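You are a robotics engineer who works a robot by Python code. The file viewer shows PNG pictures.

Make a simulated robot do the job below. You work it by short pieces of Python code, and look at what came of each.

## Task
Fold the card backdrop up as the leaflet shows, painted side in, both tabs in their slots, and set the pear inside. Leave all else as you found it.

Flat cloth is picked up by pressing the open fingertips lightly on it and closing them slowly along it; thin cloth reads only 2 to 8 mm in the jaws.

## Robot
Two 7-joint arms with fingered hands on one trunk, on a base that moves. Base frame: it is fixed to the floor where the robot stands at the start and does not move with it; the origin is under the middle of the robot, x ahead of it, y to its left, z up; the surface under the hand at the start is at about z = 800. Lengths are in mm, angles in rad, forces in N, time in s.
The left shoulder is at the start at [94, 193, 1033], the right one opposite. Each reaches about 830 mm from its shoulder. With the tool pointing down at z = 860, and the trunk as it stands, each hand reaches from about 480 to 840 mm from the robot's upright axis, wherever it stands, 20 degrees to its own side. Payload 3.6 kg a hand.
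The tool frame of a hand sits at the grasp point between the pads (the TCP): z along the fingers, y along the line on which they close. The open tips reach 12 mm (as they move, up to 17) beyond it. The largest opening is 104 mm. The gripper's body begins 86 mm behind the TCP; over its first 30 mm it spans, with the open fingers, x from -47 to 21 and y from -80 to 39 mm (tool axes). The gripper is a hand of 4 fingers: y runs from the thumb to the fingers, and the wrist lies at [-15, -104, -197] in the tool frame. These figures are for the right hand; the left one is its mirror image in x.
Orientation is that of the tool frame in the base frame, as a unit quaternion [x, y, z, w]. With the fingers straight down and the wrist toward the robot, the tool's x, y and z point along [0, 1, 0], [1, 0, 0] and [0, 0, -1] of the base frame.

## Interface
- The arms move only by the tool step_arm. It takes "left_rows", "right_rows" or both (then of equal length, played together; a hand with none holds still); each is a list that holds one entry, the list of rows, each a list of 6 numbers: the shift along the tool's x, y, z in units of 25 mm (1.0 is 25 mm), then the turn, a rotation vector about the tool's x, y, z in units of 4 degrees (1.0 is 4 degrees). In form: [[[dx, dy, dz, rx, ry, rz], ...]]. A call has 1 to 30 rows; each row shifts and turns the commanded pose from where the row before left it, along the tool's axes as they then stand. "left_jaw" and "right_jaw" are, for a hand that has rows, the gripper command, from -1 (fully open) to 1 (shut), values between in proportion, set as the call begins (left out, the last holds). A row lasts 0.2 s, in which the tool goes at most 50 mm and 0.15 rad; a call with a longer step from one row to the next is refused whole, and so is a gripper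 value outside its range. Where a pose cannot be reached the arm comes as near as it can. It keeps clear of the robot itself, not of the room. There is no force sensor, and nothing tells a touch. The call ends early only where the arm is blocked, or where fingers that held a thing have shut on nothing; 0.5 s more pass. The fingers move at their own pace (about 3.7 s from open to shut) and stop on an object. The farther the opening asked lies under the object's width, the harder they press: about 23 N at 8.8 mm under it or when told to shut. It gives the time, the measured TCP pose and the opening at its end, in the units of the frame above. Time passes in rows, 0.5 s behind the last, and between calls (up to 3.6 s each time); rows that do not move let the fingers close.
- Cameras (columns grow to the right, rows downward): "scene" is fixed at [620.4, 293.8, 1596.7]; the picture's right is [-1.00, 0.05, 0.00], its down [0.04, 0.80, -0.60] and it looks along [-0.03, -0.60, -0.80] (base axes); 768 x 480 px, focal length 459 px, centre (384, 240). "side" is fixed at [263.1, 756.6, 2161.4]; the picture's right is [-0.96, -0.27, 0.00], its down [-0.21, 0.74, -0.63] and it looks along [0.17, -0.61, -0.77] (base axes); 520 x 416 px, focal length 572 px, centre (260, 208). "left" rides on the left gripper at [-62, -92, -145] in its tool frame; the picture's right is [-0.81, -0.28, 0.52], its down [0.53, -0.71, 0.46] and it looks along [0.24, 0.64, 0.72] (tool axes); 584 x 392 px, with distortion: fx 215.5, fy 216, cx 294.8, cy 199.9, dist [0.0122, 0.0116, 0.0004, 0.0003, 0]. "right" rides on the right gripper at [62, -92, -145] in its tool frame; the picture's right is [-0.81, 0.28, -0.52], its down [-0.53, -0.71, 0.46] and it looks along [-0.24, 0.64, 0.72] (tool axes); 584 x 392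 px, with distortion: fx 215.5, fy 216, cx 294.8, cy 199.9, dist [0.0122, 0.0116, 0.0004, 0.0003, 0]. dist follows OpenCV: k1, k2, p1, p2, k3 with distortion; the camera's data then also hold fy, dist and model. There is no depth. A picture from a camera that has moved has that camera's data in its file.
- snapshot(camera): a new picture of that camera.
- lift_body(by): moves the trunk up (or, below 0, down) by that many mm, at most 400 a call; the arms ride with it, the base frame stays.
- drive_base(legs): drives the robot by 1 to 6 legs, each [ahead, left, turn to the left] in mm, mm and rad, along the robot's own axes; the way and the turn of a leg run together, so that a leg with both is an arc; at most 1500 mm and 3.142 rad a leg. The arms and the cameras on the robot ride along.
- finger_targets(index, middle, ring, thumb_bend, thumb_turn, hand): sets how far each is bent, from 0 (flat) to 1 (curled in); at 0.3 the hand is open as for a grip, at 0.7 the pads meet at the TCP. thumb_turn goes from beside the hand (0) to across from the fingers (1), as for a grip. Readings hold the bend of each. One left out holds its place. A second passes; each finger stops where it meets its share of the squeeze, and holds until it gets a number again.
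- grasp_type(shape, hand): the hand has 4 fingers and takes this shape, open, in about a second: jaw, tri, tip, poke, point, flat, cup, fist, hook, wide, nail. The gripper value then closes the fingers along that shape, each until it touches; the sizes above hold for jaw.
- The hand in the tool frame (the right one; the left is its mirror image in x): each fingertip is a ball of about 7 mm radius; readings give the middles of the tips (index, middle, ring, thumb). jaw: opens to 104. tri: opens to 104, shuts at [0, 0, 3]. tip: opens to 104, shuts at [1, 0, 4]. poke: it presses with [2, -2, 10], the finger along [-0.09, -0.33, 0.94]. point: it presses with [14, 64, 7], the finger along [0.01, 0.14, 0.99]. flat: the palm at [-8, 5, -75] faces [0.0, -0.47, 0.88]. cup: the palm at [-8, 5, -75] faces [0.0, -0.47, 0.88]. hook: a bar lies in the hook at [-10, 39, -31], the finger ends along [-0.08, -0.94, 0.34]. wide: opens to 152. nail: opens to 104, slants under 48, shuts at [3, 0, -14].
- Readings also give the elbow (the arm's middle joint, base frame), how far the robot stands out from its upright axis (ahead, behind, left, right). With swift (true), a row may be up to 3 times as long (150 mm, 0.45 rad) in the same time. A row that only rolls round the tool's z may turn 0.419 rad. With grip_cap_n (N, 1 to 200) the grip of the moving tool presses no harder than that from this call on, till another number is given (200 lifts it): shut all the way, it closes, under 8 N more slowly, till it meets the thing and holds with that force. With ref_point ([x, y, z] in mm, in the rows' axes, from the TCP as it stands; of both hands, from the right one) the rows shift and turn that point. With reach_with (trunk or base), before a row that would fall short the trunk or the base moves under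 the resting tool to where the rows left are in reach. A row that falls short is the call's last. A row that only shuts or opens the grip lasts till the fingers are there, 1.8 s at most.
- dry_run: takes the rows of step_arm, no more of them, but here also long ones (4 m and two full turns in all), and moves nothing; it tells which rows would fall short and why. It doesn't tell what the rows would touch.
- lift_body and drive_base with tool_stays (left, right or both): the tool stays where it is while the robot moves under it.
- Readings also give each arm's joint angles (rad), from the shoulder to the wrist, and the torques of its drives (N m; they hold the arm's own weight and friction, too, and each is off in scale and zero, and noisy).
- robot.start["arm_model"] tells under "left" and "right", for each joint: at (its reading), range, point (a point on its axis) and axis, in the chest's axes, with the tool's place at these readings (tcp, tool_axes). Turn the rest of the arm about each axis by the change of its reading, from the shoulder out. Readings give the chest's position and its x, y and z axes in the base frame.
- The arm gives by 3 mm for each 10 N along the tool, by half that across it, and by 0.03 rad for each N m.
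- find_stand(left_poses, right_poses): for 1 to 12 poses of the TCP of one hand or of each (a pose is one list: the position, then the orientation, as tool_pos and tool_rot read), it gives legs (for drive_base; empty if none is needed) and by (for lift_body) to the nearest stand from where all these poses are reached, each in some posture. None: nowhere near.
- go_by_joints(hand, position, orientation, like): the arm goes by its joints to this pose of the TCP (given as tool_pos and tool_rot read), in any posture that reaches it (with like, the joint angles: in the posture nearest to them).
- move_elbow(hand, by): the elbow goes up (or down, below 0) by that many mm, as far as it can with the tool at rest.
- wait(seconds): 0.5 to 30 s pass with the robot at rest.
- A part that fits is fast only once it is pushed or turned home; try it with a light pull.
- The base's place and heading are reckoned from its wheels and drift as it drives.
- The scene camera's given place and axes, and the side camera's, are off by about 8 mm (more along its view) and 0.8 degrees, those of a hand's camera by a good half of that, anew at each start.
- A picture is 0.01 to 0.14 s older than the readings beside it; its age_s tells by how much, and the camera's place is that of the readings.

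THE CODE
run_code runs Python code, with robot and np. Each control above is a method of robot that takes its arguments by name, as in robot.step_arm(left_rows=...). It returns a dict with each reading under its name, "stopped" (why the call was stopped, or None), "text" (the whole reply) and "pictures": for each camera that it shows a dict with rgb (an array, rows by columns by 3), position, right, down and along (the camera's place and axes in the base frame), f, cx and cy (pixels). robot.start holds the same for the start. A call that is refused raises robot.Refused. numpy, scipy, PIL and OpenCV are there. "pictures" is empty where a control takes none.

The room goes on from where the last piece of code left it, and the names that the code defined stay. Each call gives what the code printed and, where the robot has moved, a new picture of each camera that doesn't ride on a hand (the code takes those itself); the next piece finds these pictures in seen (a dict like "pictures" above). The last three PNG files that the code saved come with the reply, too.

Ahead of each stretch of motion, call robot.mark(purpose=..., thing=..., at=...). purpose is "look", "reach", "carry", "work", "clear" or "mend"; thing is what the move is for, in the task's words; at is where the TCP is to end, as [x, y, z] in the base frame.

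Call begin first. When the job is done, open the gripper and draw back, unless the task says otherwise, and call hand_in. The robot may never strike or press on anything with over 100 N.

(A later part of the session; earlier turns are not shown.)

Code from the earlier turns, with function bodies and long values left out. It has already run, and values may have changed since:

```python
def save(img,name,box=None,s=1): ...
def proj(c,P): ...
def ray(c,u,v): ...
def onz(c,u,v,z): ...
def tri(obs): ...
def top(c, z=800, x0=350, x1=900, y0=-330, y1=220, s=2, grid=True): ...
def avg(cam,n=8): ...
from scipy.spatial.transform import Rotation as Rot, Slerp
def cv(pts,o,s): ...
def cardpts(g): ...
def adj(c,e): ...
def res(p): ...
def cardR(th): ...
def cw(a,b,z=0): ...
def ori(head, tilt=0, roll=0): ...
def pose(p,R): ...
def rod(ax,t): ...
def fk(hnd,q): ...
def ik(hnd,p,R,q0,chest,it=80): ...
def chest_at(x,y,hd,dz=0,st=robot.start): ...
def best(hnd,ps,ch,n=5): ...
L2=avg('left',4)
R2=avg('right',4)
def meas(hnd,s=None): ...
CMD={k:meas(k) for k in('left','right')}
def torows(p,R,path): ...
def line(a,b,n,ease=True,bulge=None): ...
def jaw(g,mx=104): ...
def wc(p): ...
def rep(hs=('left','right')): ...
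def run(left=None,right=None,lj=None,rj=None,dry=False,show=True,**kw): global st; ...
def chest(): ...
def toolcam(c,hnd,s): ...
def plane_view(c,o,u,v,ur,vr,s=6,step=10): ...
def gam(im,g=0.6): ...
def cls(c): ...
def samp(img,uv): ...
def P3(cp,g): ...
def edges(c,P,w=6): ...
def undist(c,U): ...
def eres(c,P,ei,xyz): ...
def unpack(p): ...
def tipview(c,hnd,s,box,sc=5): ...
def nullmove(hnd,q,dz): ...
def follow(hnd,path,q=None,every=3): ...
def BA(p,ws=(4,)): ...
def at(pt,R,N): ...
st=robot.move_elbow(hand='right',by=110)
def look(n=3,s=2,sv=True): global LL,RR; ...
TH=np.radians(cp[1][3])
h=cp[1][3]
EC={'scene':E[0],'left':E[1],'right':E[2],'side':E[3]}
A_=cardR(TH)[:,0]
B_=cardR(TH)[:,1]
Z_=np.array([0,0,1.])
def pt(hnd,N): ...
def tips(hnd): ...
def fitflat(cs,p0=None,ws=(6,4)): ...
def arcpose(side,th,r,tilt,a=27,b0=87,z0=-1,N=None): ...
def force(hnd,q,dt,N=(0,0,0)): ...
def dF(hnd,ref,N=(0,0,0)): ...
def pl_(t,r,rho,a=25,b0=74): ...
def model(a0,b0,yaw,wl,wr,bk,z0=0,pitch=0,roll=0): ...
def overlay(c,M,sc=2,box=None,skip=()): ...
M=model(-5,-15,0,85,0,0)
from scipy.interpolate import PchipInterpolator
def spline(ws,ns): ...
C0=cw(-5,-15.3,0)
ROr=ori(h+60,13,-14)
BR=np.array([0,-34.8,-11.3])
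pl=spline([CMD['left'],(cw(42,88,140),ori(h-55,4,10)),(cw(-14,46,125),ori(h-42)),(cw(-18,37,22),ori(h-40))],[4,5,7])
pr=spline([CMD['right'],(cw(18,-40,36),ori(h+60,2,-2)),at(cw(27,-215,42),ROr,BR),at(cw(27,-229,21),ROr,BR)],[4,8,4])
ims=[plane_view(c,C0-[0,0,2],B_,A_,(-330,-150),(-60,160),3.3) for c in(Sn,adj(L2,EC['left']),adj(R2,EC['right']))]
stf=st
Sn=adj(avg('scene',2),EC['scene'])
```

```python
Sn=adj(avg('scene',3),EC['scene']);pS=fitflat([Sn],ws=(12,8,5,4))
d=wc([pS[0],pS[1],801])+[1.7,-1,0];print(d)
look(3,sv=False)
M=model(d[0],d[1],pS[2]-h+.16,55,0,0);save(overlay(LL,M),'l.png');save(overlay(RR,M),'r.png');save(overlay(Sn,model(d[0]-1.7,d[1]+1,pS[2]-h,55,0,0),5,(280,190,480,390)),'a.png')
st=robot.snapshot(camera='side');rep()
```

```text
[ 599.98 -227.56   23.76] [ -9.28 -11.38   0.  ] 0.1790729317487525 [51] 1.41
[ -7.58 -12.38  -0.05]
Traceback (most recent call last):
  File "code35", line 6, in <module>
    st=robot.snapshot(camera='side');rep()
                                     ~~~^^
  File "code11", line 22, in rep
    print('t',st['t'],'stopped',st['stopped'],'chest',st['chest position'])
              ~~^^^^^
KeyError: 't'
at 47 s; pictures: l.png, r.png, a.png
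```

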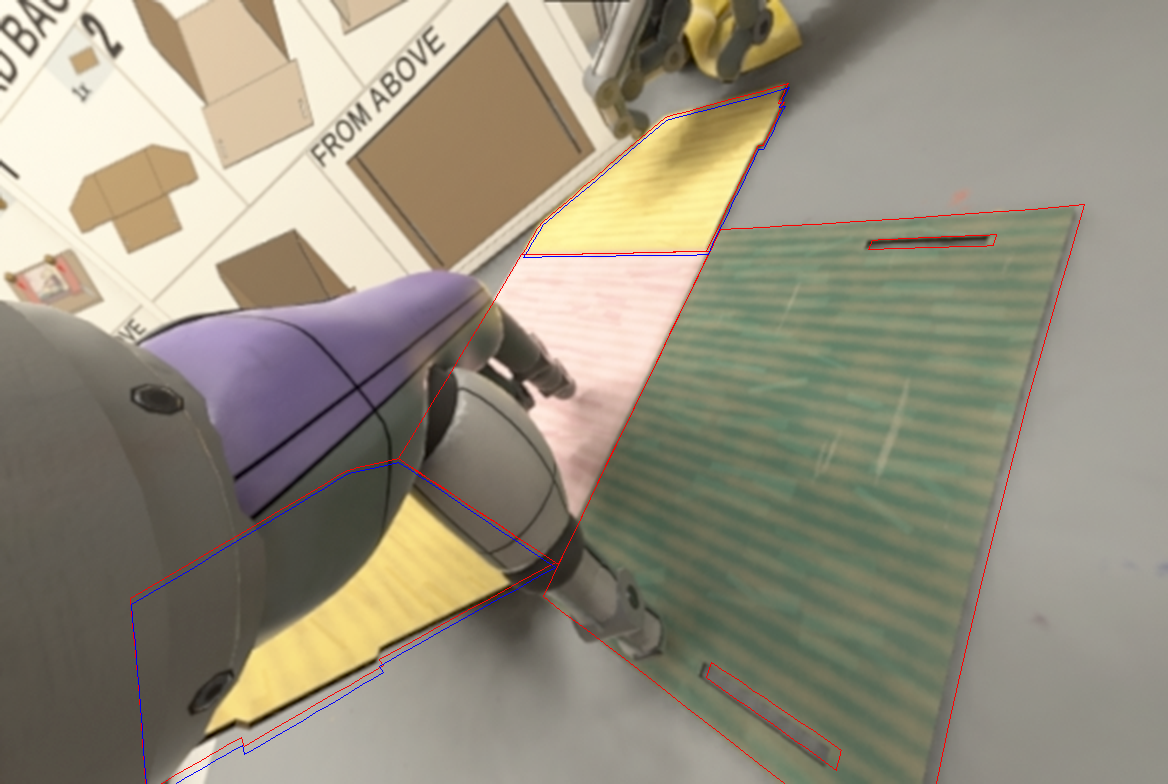

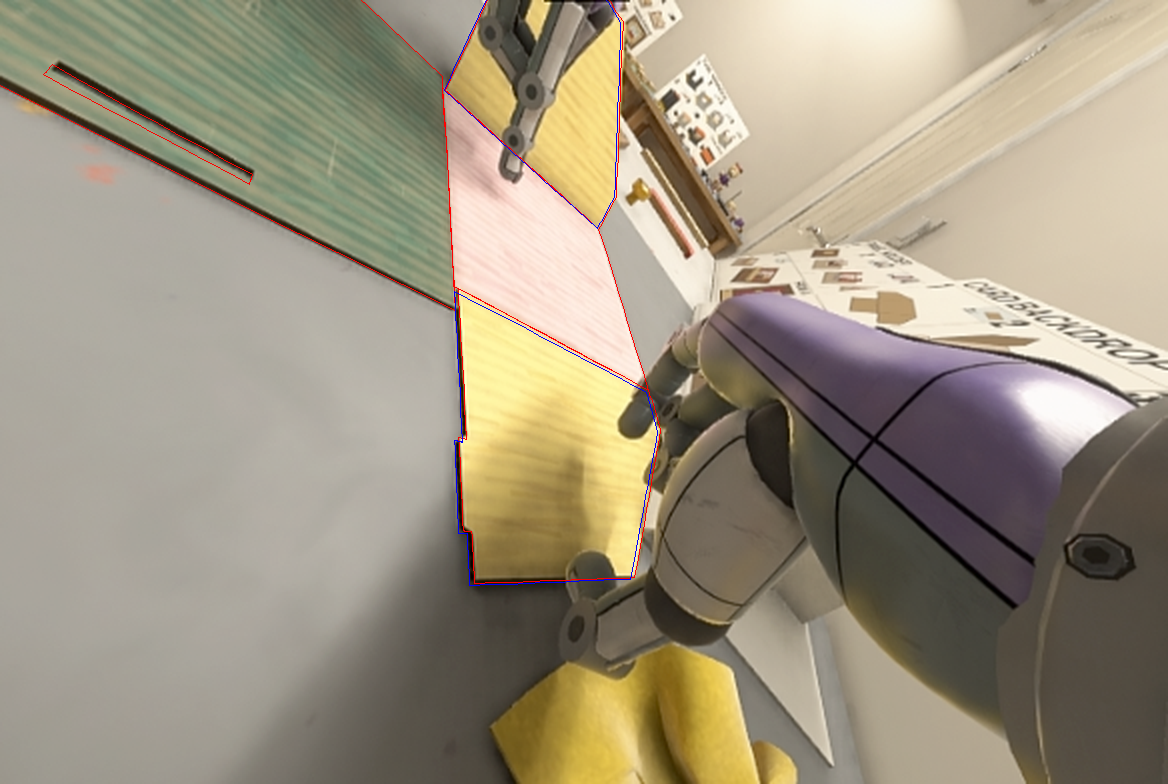

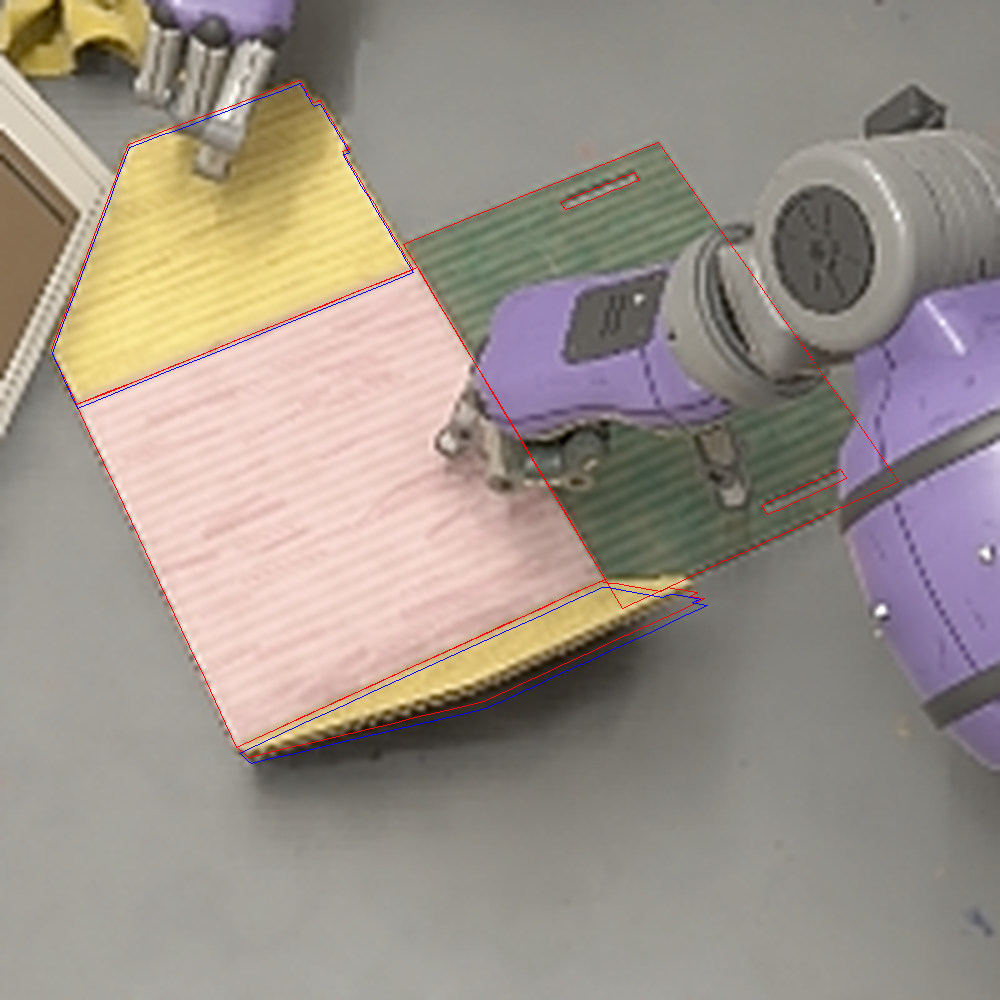

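```python
st=stf
C0=cw(-6.5,-12.4,0);TH+=np.radians(.3);h=np.degrees(TH);A_=cardR(TH)[:,0];B_=cardR(TH)[:,1]
ROr=ori(h+60,13,-14)
pr=[at(cw(a,-b,z),ROr,BR) for a,b,z in[(32,220,21),(29,225,19),(27.5,228,15),(27,228.5,10),(27,228,5),(27,227,1.5),(27,225,0.5),(27,222,0.5),(27,219,0.5),(27,216,0.5),(27,213.5,0.5),(27,211,0.5),(27,209,0.5),(27,207.5,0.5)]]
TL=(cw(-18,37,1),ori(h-40))
pl=spline([CMD['left'],(cw(-18,37,14),ori(h-40)),TL],[3,3]);pl+=[TL]*(len(pr)-len(pl))
robot.mark(purpose='work',thing='card backdrop, right wing',at=pr[-1][0].round().tolist())
run(pl,pr)
print(tips('left')[[0,3]],tips('right')[[0,3]],dF('left',stf),dF('right',stf,BR))
look(3,sv=False);fitflat([adj(avg('scene',2),EC['scene'])],ws=(10,6,4))
save(gam(RR['rgb']),'r.png',(220,220,340,340),8);save(gam(LL['rgb']),'l.png',(290,0,420,130),7)
save(gam(plane_view(RR,C0,B_,A_,(-250,-70),(-20,70),8)),'b.png')
```

```text
t 50.1 stopped None chest [155.5, -204.3, 1137.4]
left pos [ 570.9 -202.4  809.2] card [-19.18  35.82   8.15] err [-0.6  -1.56  7.15] rerr [-0.07  0.09 -0.3 ] gap 95.5 elbow [356.6, 98.9, 941.3]
   tips [[-0.1, 59.0, 1.6], [9.4, -3.9, -47.2], [25.5, -6.9, -55.7], [0.2, -60.2, 1.1]] bend [0.3, 0.93, 0.95, 0.38, 0.98]
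   q [1.442, 0.262, -1.264, 1.909, 0.469, -1.449, 0.894] tq [7.28, -0.07, 2.22, -0.22, -0.15, 0.55, 0.08]
right pos [ 720.6 -376.7  806.4] card [  47.14 -184.17    5.35] err [ 4.32 -6.67  7.94] rerr [-0.87 -0.39 -0.4 ] gap 53.3 elbow [418.3, -616.6, 1048.7]
   tips [[0.0, 33.8, -10.1], [-9.2, -3.3, -47.0], [-24.5, -6.6, -54.7], [-2.1, -36.9, -10.6]] bend [0.56, 0.93, 0.95, 0.38, 1.0]
   q [1.524, 1.126, -1.225, 1.375, 2.206, -0.819, -1.541] tq [5.46, -1.47, 1.46, 5.89, 1.87, -1.76, 0.41]
[[ 25.75  -2.42   6.48]
 [-64.96  74.91   7.12]] [[  59.02 -155.31   21.8 ]
 [  29.07 -217.97    8.39]] [  2.65  -5.13 -12.93] [ -2.42  12.76 -10.14]
[ 599.93 -227.38   23.75] [-2.75  1.22  0.  ] -0.13022128366172936 [49] 0.75
at 52 s; pictures: scene, side, r.png, l.png, b.png
```

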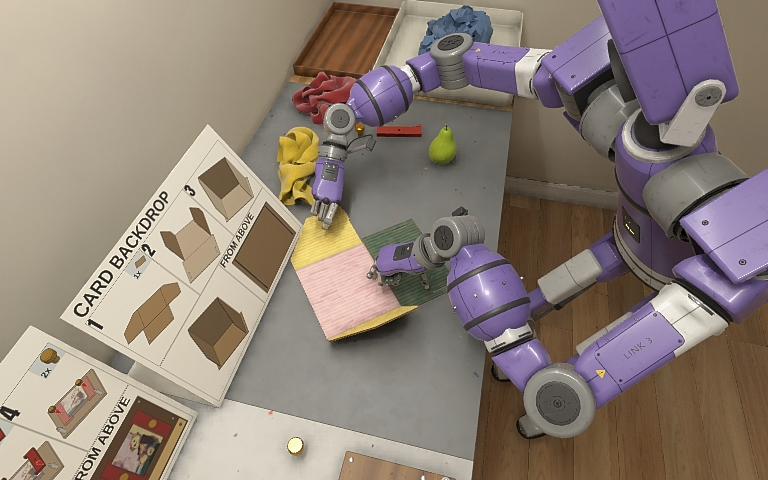

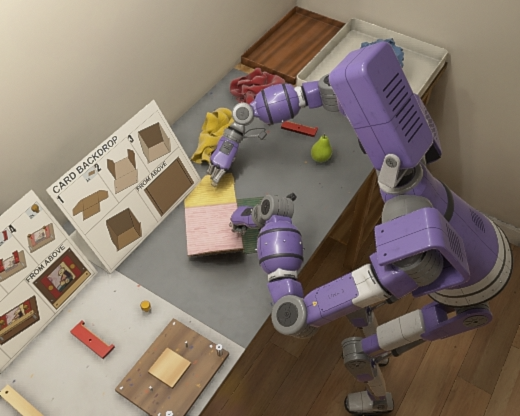

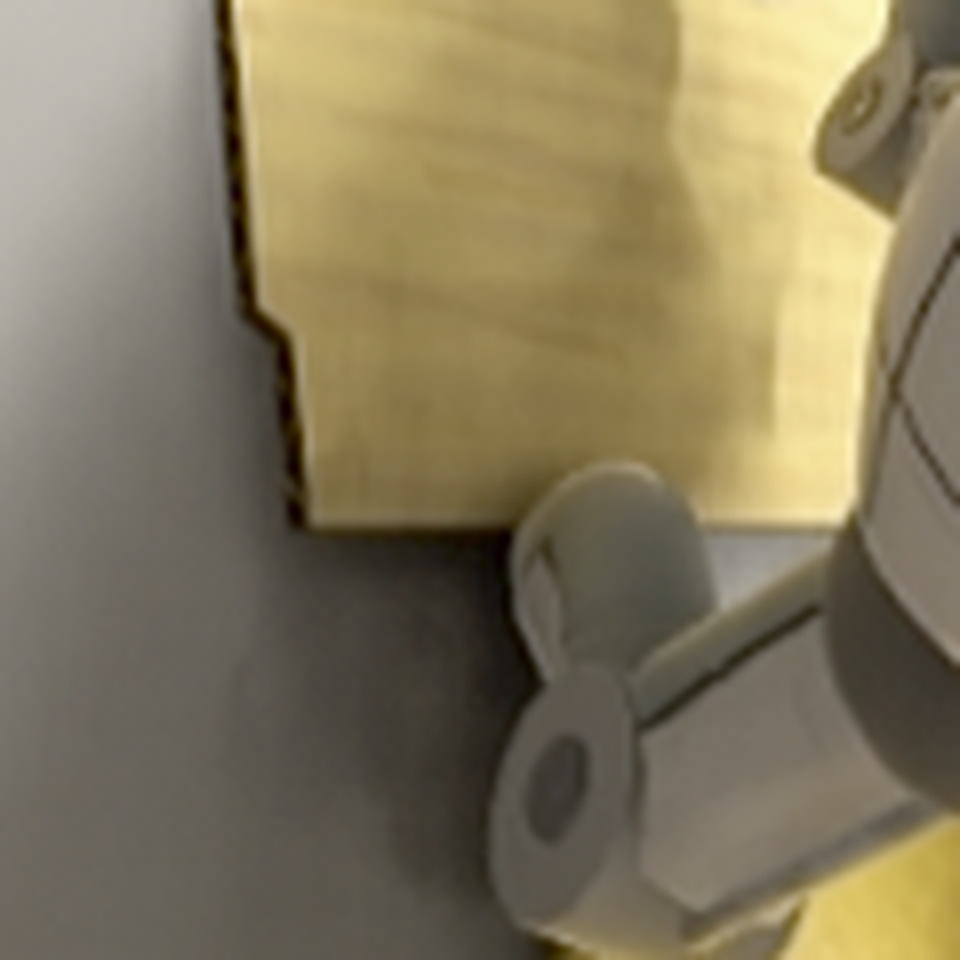

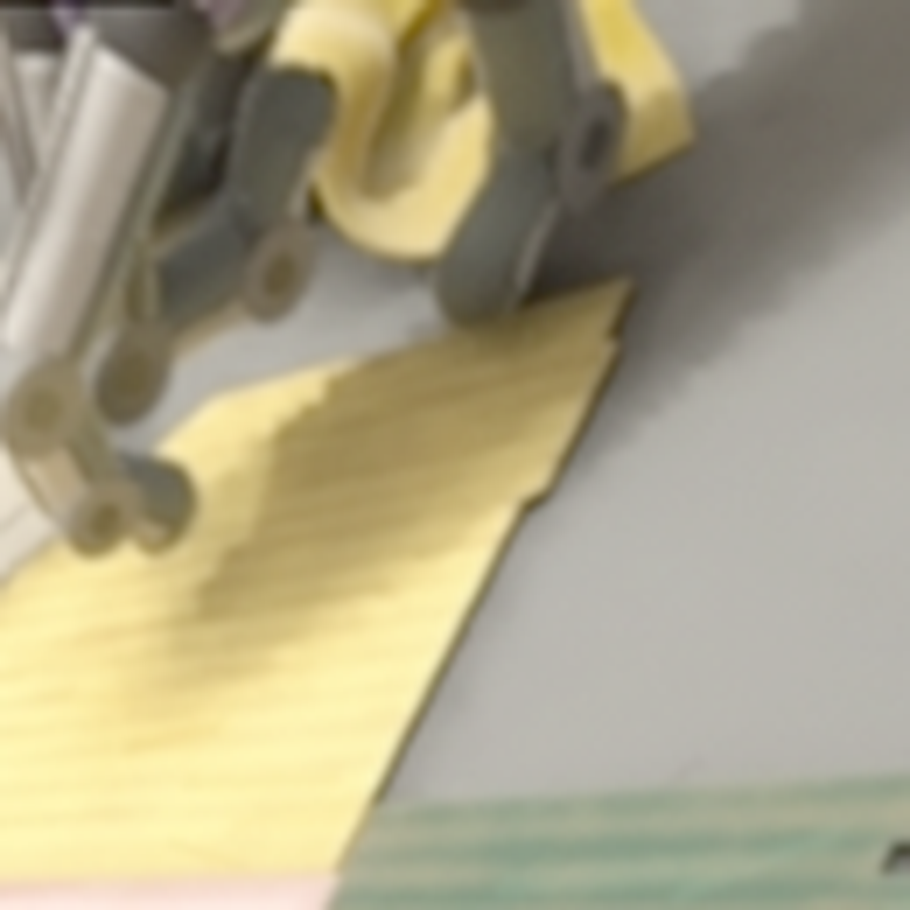

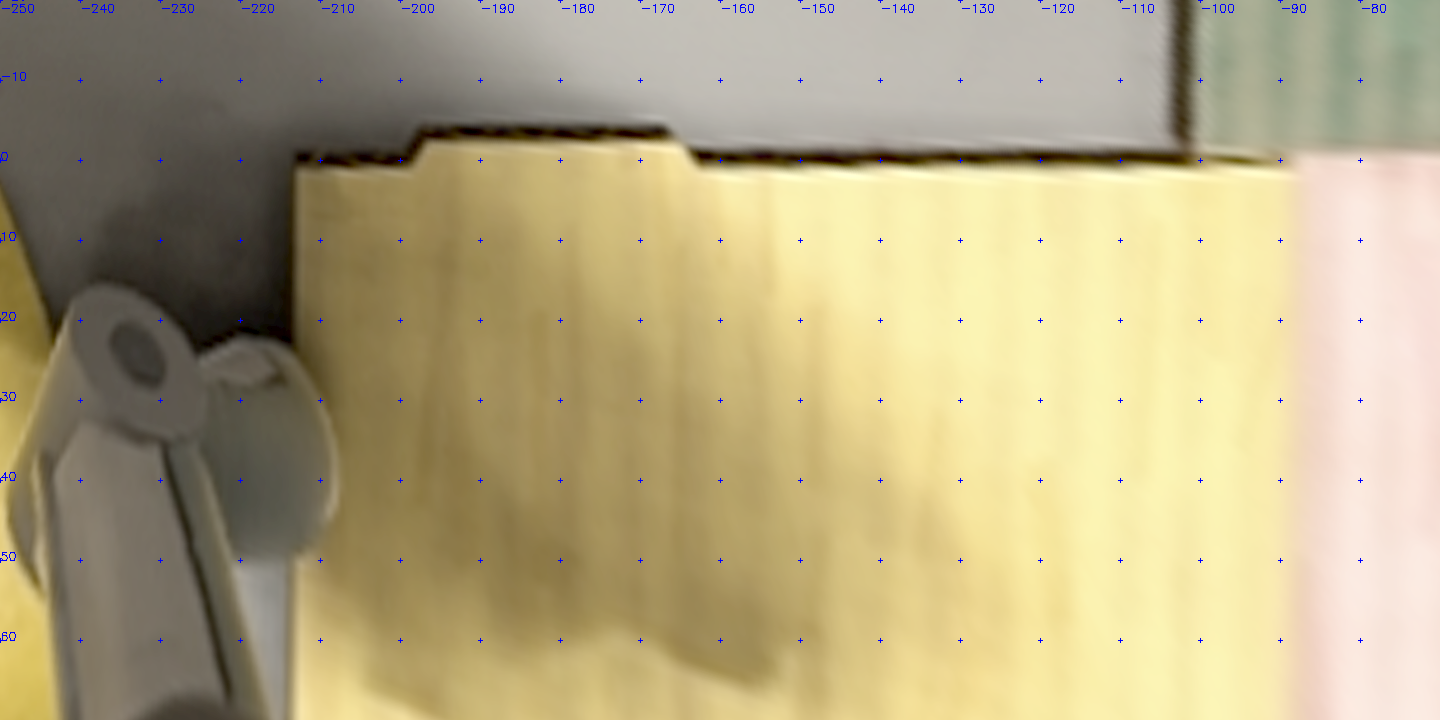

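```python
pa=[at(cw(27,-b,z),ROr,BR) for b,z in[(206.5,2),(207,5.5),(207.3,9.5),(207.2,13.5),(206.8,17.5),(206.2,21.5)]]
robot.mark(purpose='work',thing='card backdrop, right wing',at=pa[-1][0].round().tolist())
run(right=pa)
print(tips('right')[[0,3]],dF('left',stf),dF('right',stf,BR))
look(2,sv=False);fitflat([adj(avg('scene',1),EC['scene'])],ws=(10,6,4))
save(gam(RR['rgb']),'r.png',(220,220,340,340),8);save(gam(LL['rgb']),'l.png',(290,0,420,130),7)
```

```text
t 53.4 stopped None chest [156.5, -202.8, 1137.0]
right pos [ 718.2 -374.9  820.1] card [  45.68 -181.55   19.05] err [ 2.45 -6.06  0.64] rerr [-0.59 -0.46  0.09] gap 53.3 elbow [412.9, -621.2, 1049.3]
   tips [[0.0, 33.8, -10.1], [-9.2, -3.3, -47.0], [-24.5, -6.6, -54.7], [2.5, -34.3, -10.7]] bend [0.56, 0.93, 0.95, 0.38, 1.0]
   q [1.541, 1.143, -1.215, 1.408, 2.196, -0.836, -1.506] tq [10.15, 1.03, 5.4, 6.12, 2.35, -0.72, 0.35]
[[  57.25 -152.66   35.65]
 [  25.14 -211.04   21.38]] [  2.57  -6.37 -13.07] [-0.76 10.73 -0.69]
[ 597.16 -221.81   23.39] [-3.02  7.44  0.  ] -0.4925974320128752 [49] 0.99
at 54 s; pictures: scene, side, r.png, l.png
```

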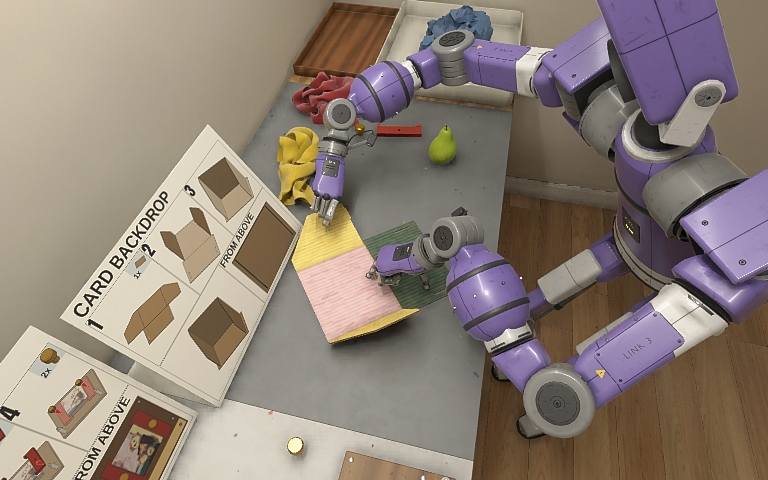

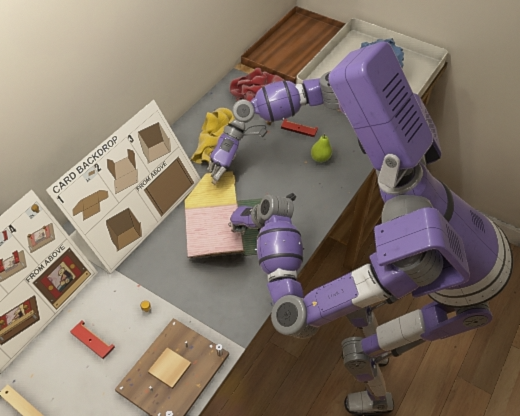

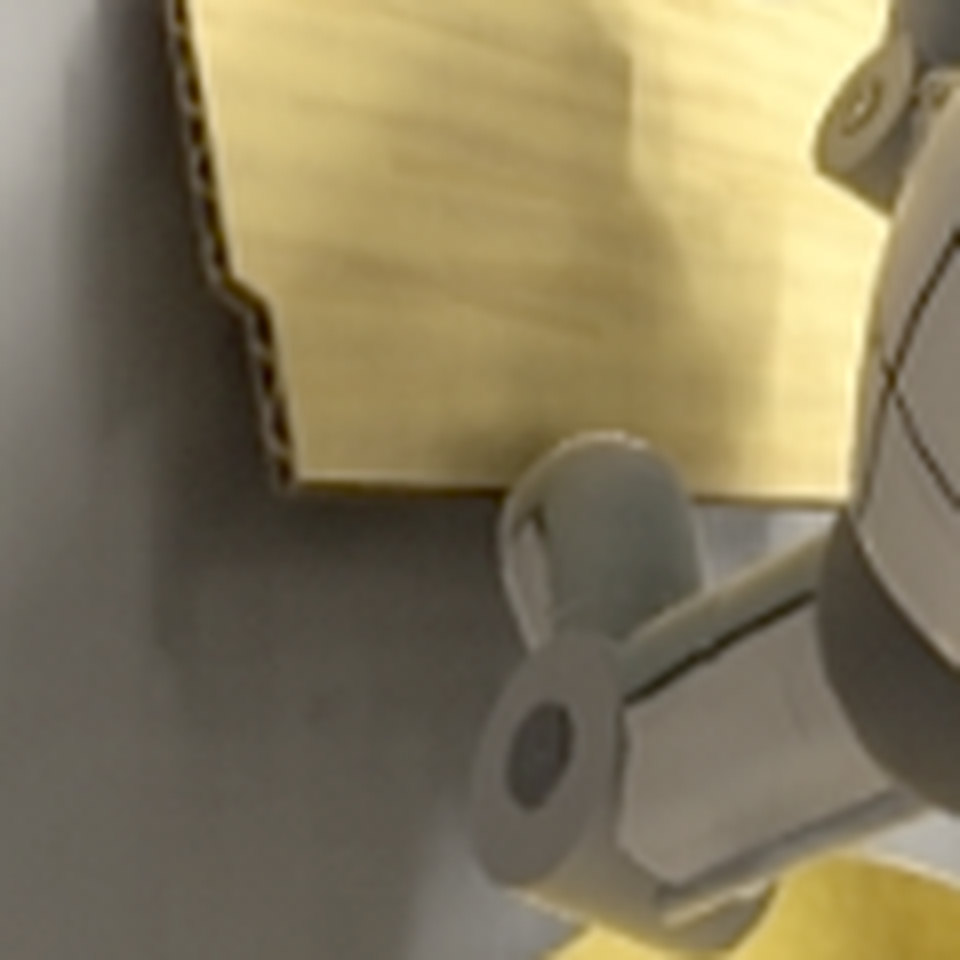

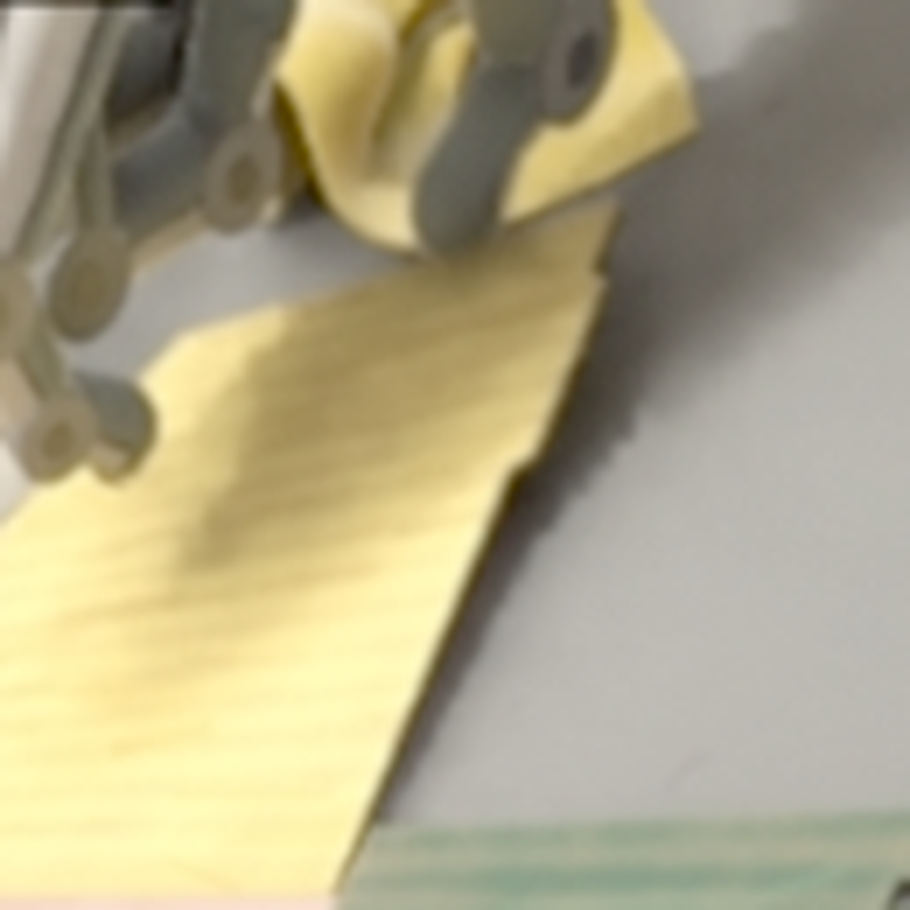

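```python
ct=toolcam(LL,'right',st)
save(gam(plane_view(ct,[-1,0,0],[0,1,0],[0,0,1],(-70,80),(-100,10),6)),'a.png')
NCr=BR+ROr.inv().apply(5.5*B_-9.5*Z_)
def pr_(t,r,rho,a=27,b0=82.5): return at(cw(a,-(b0+r*np.cos(np.radians(t))),r*np.sin(np.radians(t))-1),Rot.from_rotvec(-A_*np.radians(rho))*ROr,NCr)
pa=[pr_(t,119.3-0.8*min(1,(t-6)/40),18*(t-6)/54) for t in[8,11,15,20,25,31,37,43,49,55]]
pa+=[pr_(*x) for x in[(61,118.7,16),(67,119,13),(73,119.3,8),(79,119.5,3),(85,119.5,-2),(90,118.5,-7),(94,114,-11),(96,108,-13),(97,104,-14)]]
follow('right',pa,every=4)
robot.mark(purpose='work',thing='card backdrop, right wing',at=pa[-1][0].round().tolist())
run(right=pa)
print(tips('right')[[0,3]],dF('left',stf),dF('right',stf,BR))
look(2,sv=False);pS=fitflat([adj(avg('scene',1),EC['scene'])],ws=(10,6,4))
M=model(0,6,-.3,58,100,0);save(overlay(LL,M),'l.png');save(overlay(RR,M),'r.png')
```

```text
right 2 [ 1.6   1.17 -1.24  1.5   2.1  -0.82 -1.39] 0.0 0.76 elbow [ 412. -623. 1062.] wrist [ 669. -500. 1009.]
right 6 [ 1.74  1.19 -1.31  1.68  1.84 -0.83 -1.1 ] 0.0 0.84 elbow [ 415. -626. 1082.] wrist [ 651. -460. 1058.]
right 10 [ 1.85  1.15 -1.34  1.83  1.6  -0.89 -0.81] 0.0 0.68 elbow [ 427. -617. 1093.] wrist [ 629. -409. 1095.]
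right 14 [ 1.77  1.16 -1.26  1.81  1.92 -0.78 -0.9 ] 0.0 0.71 elbow [ 424. -619. 1085.] wrist [ 633. -418. 1090.]
right 18 [ 1.63  1.14 -1.19  1.76  2.17 -0.69 -1.08] 0.0 0.69 elbow [ 419. -618. 1065.] wrist [ 637. -428. 1051.]
t 58.8 stopped None chest [156.9, -202.3, 1137.4]
right pos [ 664.2 -252.2  917.4] card [ 45.97 -47.49 116.35] err [ 0.49 -0.91  1.69] rerr [ 0.   -0.11 -0.03] gap 53.1 elbow [419.6, -618.2, 1064.9]
   tips [[0.0, 33.8, -10.1], [-9.2, -3.3, -47.0], [-24.5, -6.6, -54.7], [0.4, -34.9, -11.7]] bend [0.56, 0.93, 0.95, 0.38, 1.0]
   q [1.641, 1.145, -1.204, 1.758, 2.182, -0.688, -1.089] tq [10.97, 3.48, 6.59, 2.44, 0.65, 0.44, -0.08]
[[ 57.62 -23.76 139.71]
 [ 26.57 -78.48 112.06]] [  1.91  -6.17 -13.13] [ 3.01  3.2  -1.98]
[ 597.26 -221.91   23.29] [-2.97  7.3   0.  ] -0.5866867351115914 [31] 0.46
at 60 s; pictures: scene, side, a.png, l.png, r.png
```

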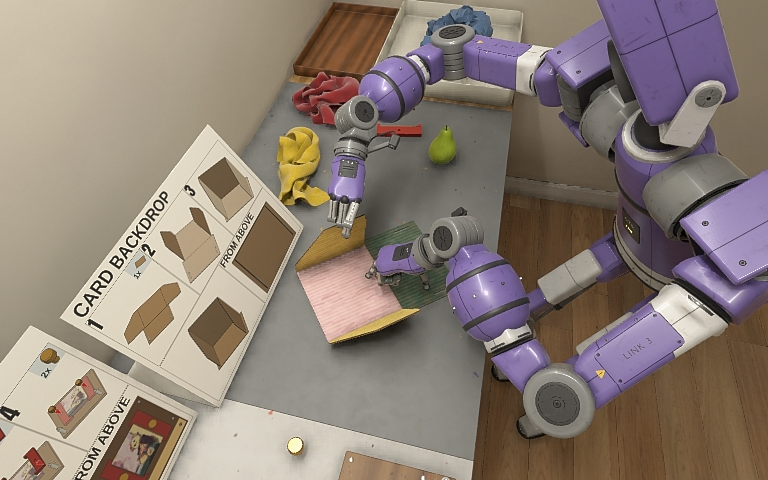

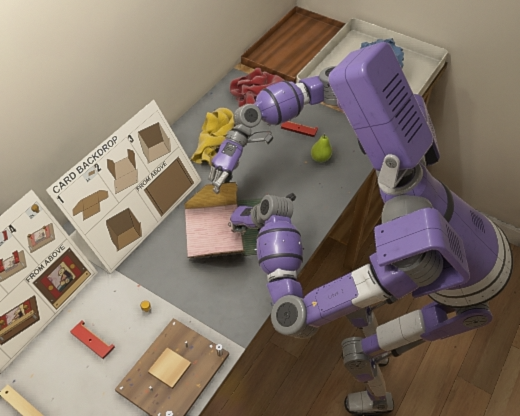

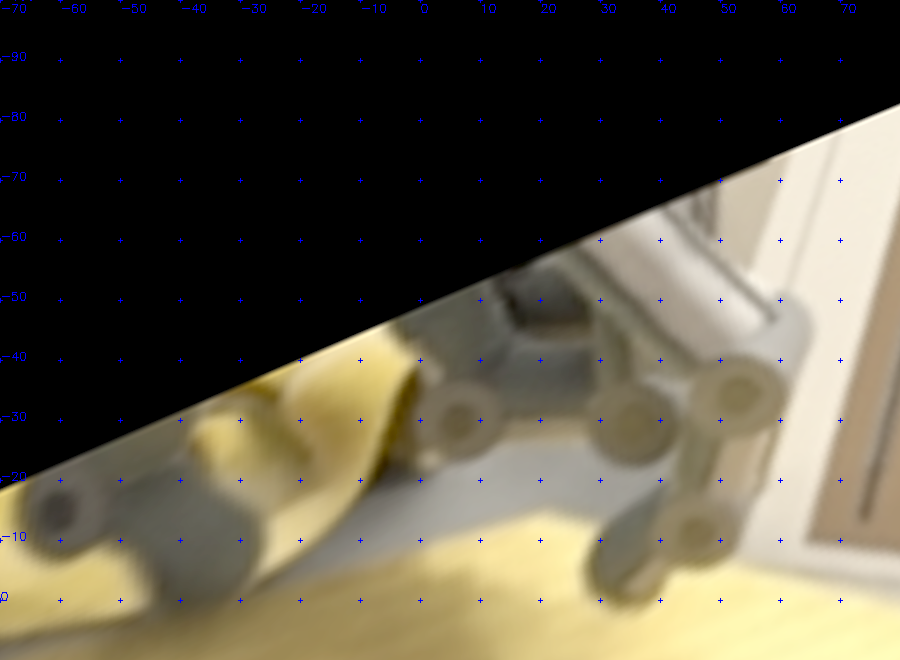

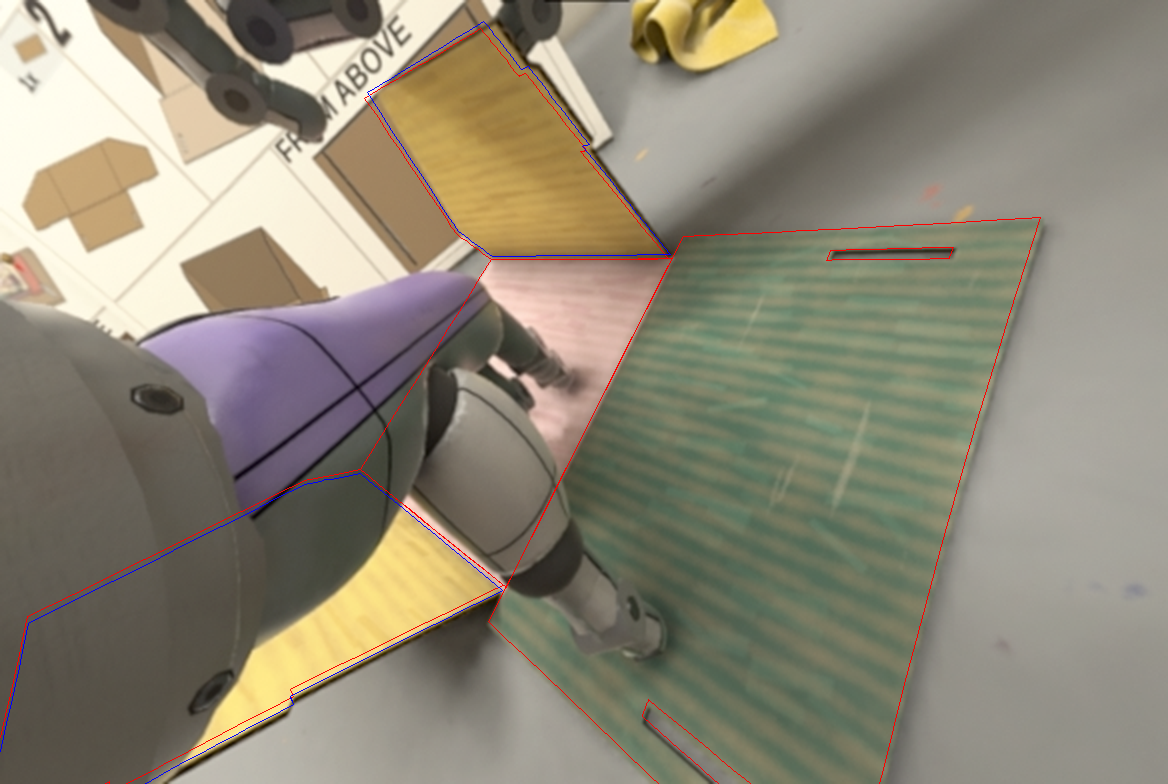

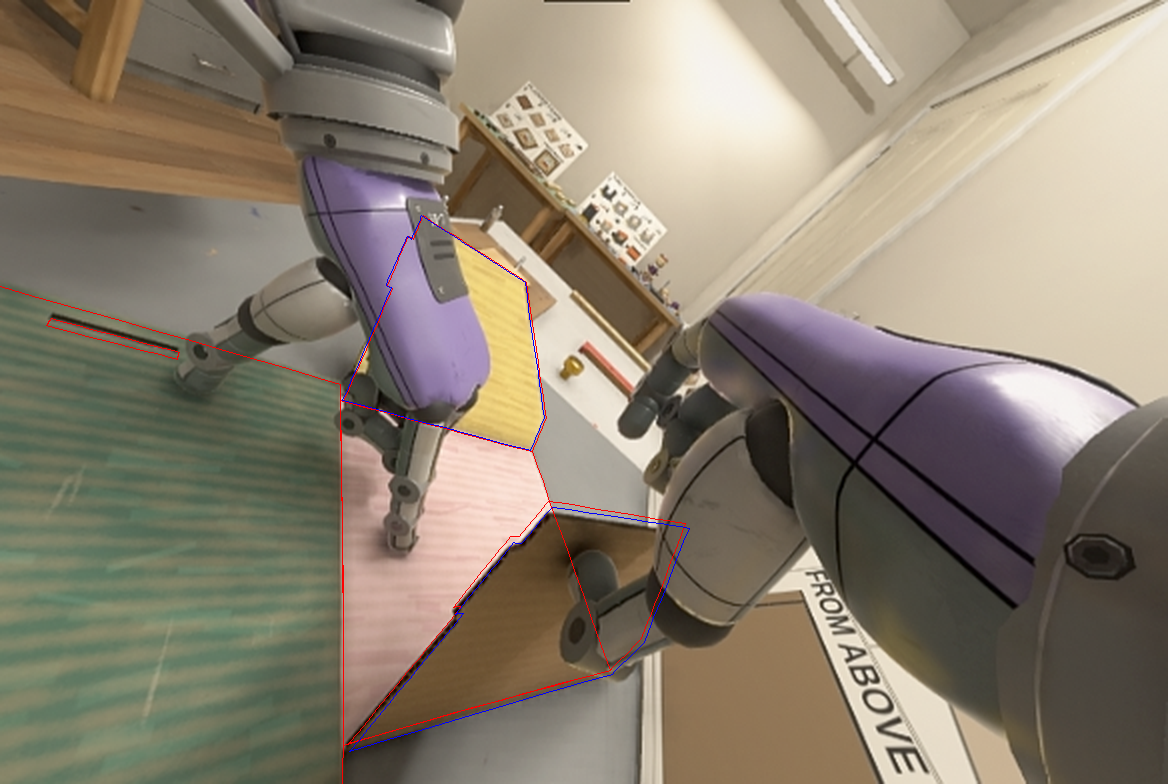

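```python
C0=cw(-0.7,6.2,0);TH+=np.radians(-.4);h=np.degrees(TH);A_=cardR(TH)[:,0];B_=cardR(TH)[:,1]
PL=np.array([-3,0,-14.]);PR=np.array([3,0,-14.])
T1=at(cw(83,-50,114),ori(h+90),PR);T2=at(cw(83,-89.8,114),ori(h+90),PR)
def lineN(a,b,N,n):
    return [at(p,R,N) for p,R in line((a[0]+a[1].apply(N),a[1]),(b[0]+b[1].apply(N),b[1]),n)]
pa=lineN(CMD['right'],T1,BR,7);pb=line(T1,T2,9)+[T2]
follow('right',pa+pb,every=4)
robot.mark(purpose='reach',thing='card backdrop, right wing',at=T2[0].round().tolist())
run(right=pa,show=False)
run(right=pb,rj=1,grip_cap_n=15)
print(tips('right')[[0,3]])
look(2,sv=False)
M=model(0,0,0,57,90,0);save(overlay(LL,M),'l.png');save(overlay(RR,M),'r.png')
```

```text
right 0 [ 1.68  1.1  -1.22  1.71  2.16 -0.77 -1.09] 0.0 0.7 elbow [ 431. -608. 1067.] wrist [ 650. -420. 1057.]
right 4 [ 1.89  0.78 -1.31  1.3   2.06 -1.28 -1.23] 0.0 0.73 elbow [ 496. -524. 1081.] wrist [ 730. -353. 1091.]
right 8 [ 1.95  0.65 -1.36  1.1   2.03 -1.45 -1.34] 0.0 0.56 elbow [ 513. -486. 1091.] wrist [ 757. -330. 1098.]
right 12 [ 1.95  0.66 -1.35  1.05  2.04 -1.49 -1.39] 0.0 0.52 elbow [ 512. -490. 1092.] wrist [ 765. -349. 1098.]
right 16 [ 1.95  0.67 -1.35  1.02  2.04 -1.51 -1.42] 0.0 0.5 elbow [ 512. -491. 1092.] wrist [ 770. -360. 1098.]
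t 64.9 stopped None chest [154.5, -203.3, 1137.9]
right pos [ 716.1 -270.9  901.5] card [ 87.2  -91.2  100.45] err [ 1.66 -0.8   0.45] rerr [-0.18 -0.27 -0.16] gap 10.9 elbow [510.8, -490.2, 1089.8]
   tips [[5.2, 0.2, -18.4], [-9.3, -3.5, -49.9], [-24.9, -7.5, -58.0], [1.4, -23.2, -13.0]] bend [0.79, 0.95, 0.97, 0.5, 1.0]
   q [1.951, 0.665, -1.34, 1.009, 2.028, -1.508, -1.422] tq [16.6, 1.08, 5.47, 2.05, 0.92, 0.01, -0.09]
[[  81.94  -90.89  118.83]
 [  85.69 -114.33  113.56]]
at 66 s; pictures: scene, side, l.png, r.png
```

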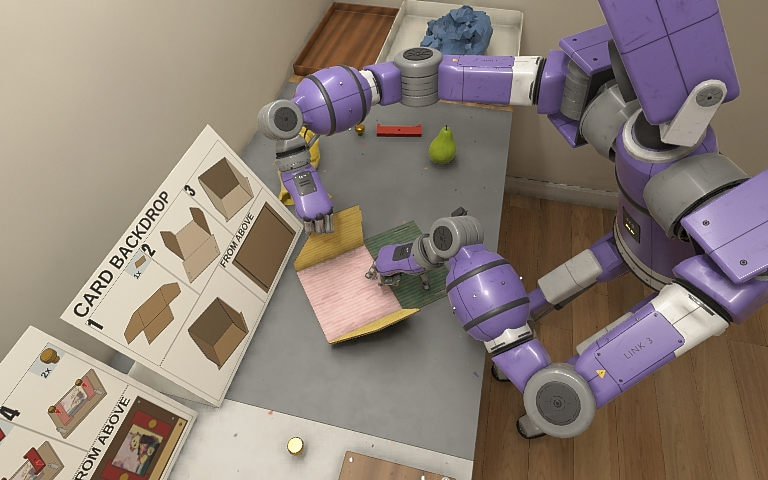

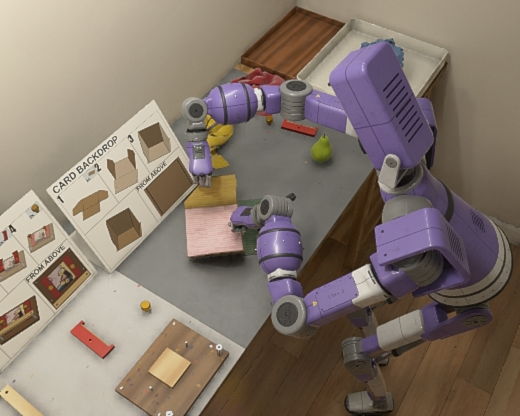

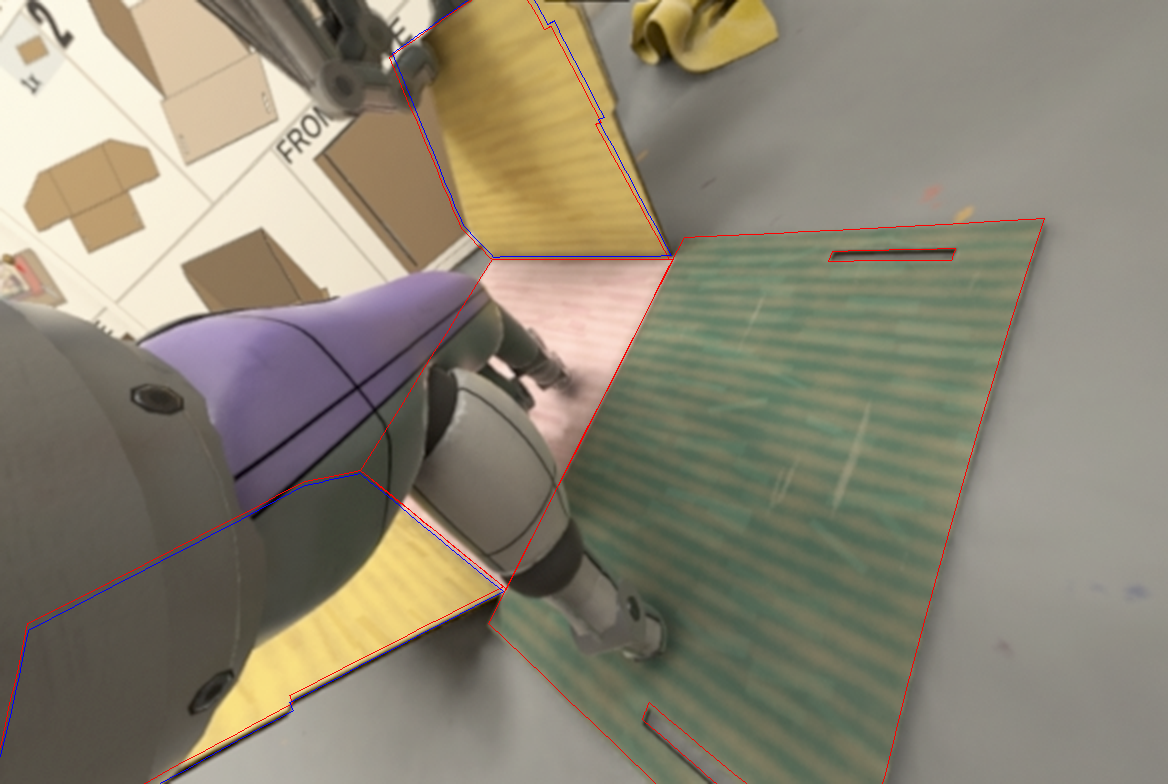

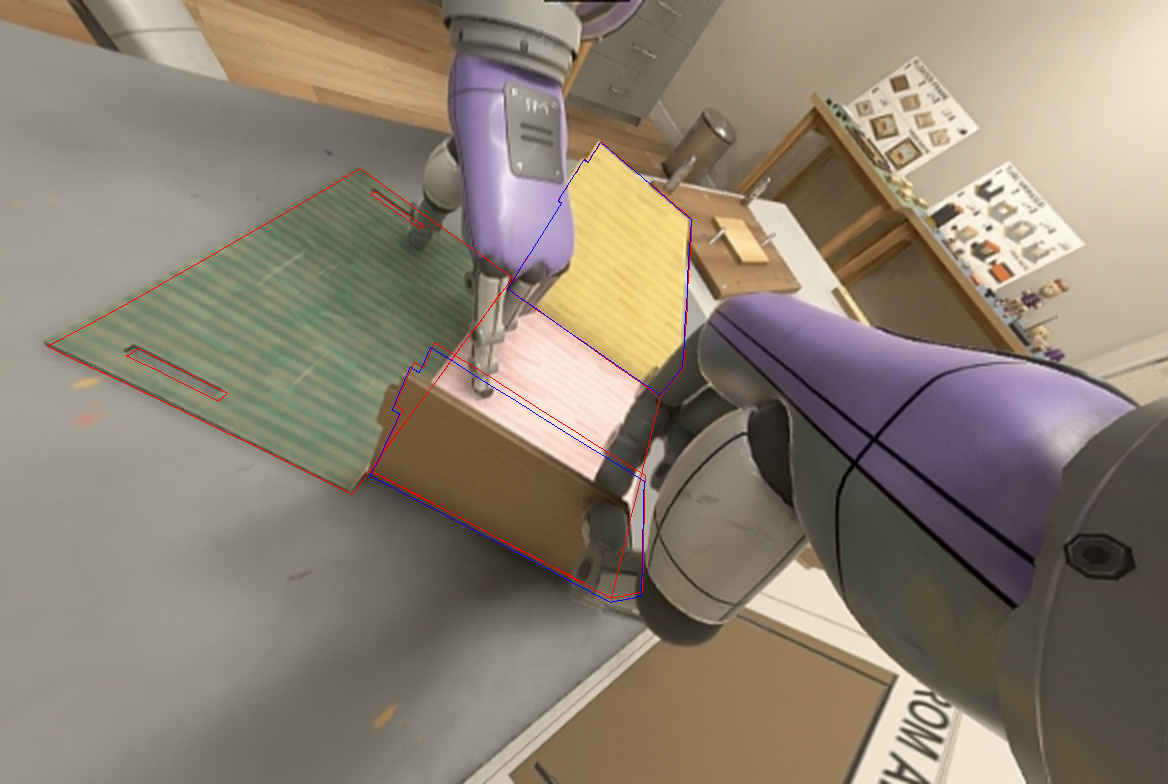

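```python
st=robot.wait(seconds=0.5);rep();print(tips('right')[[0,3]])
look(3,sv=False)
M=model(0,0,0,57,83,0);save(overlay(LL,M,6,(140,0,350,140)),'l.png');save(overlay(RR,M,6,(170,160,370,330)),'r.png')
```

```text
t 68.2 stopped None chest [154.1, -203.4, 1137.9]
left pos [ 570.8 -201.   808.5] card [-18.22  30.81   7.45] err [-0.7  -0.16  6.45] rerr [ 0.05  0.32 -0.46] gap 95.4 elbow [359.2, 97.5, 944.0]
   tips [[0.1, 60.1, 2.2], [9.1, -3.9, -46.5], [25.5, -6.9, -55.7], [0.2, -59.7, 0.9]] bend [0.28, 0.93, 0.95, 0.38, 0.98]
   q [1.443, 0.262, -1.264, 1.902, 0.475, -1.445, 0.887] tq [6.95, -0.87, 2.28, 0.3, 0.23, 0.25, 0.26]
right pos [ 716.2 -271.9  904. ] card [ 86.89 -92.15 102.95] err [ 1.76 -1.8   2.95] rerr [-0.15 -0.38 -0.16] gap 0.1 elbow [509.1, -489.7, 1094.7]
   tips [[5.1, -0.8, -16.9], [-9.6, -2.2, -58.6], [-26.4, -4.4, -65.7], [2.5, -16.1, -13.3]] bend [0.79, 1.0, 1.0, 0.5, 1.0]
   q [1.955, 0.663, -1.339, 1.009, 2.03, -1.511, -1.422] tq [14.06, 1.03, 4.27, 1.72, 0.28, 0.4, -0.19]
[[  81.7   -92.85  119.83]
 [  84.28 -108.18  116.32]]
at 69 s; pictures: scene, side, l.png, r.png
```

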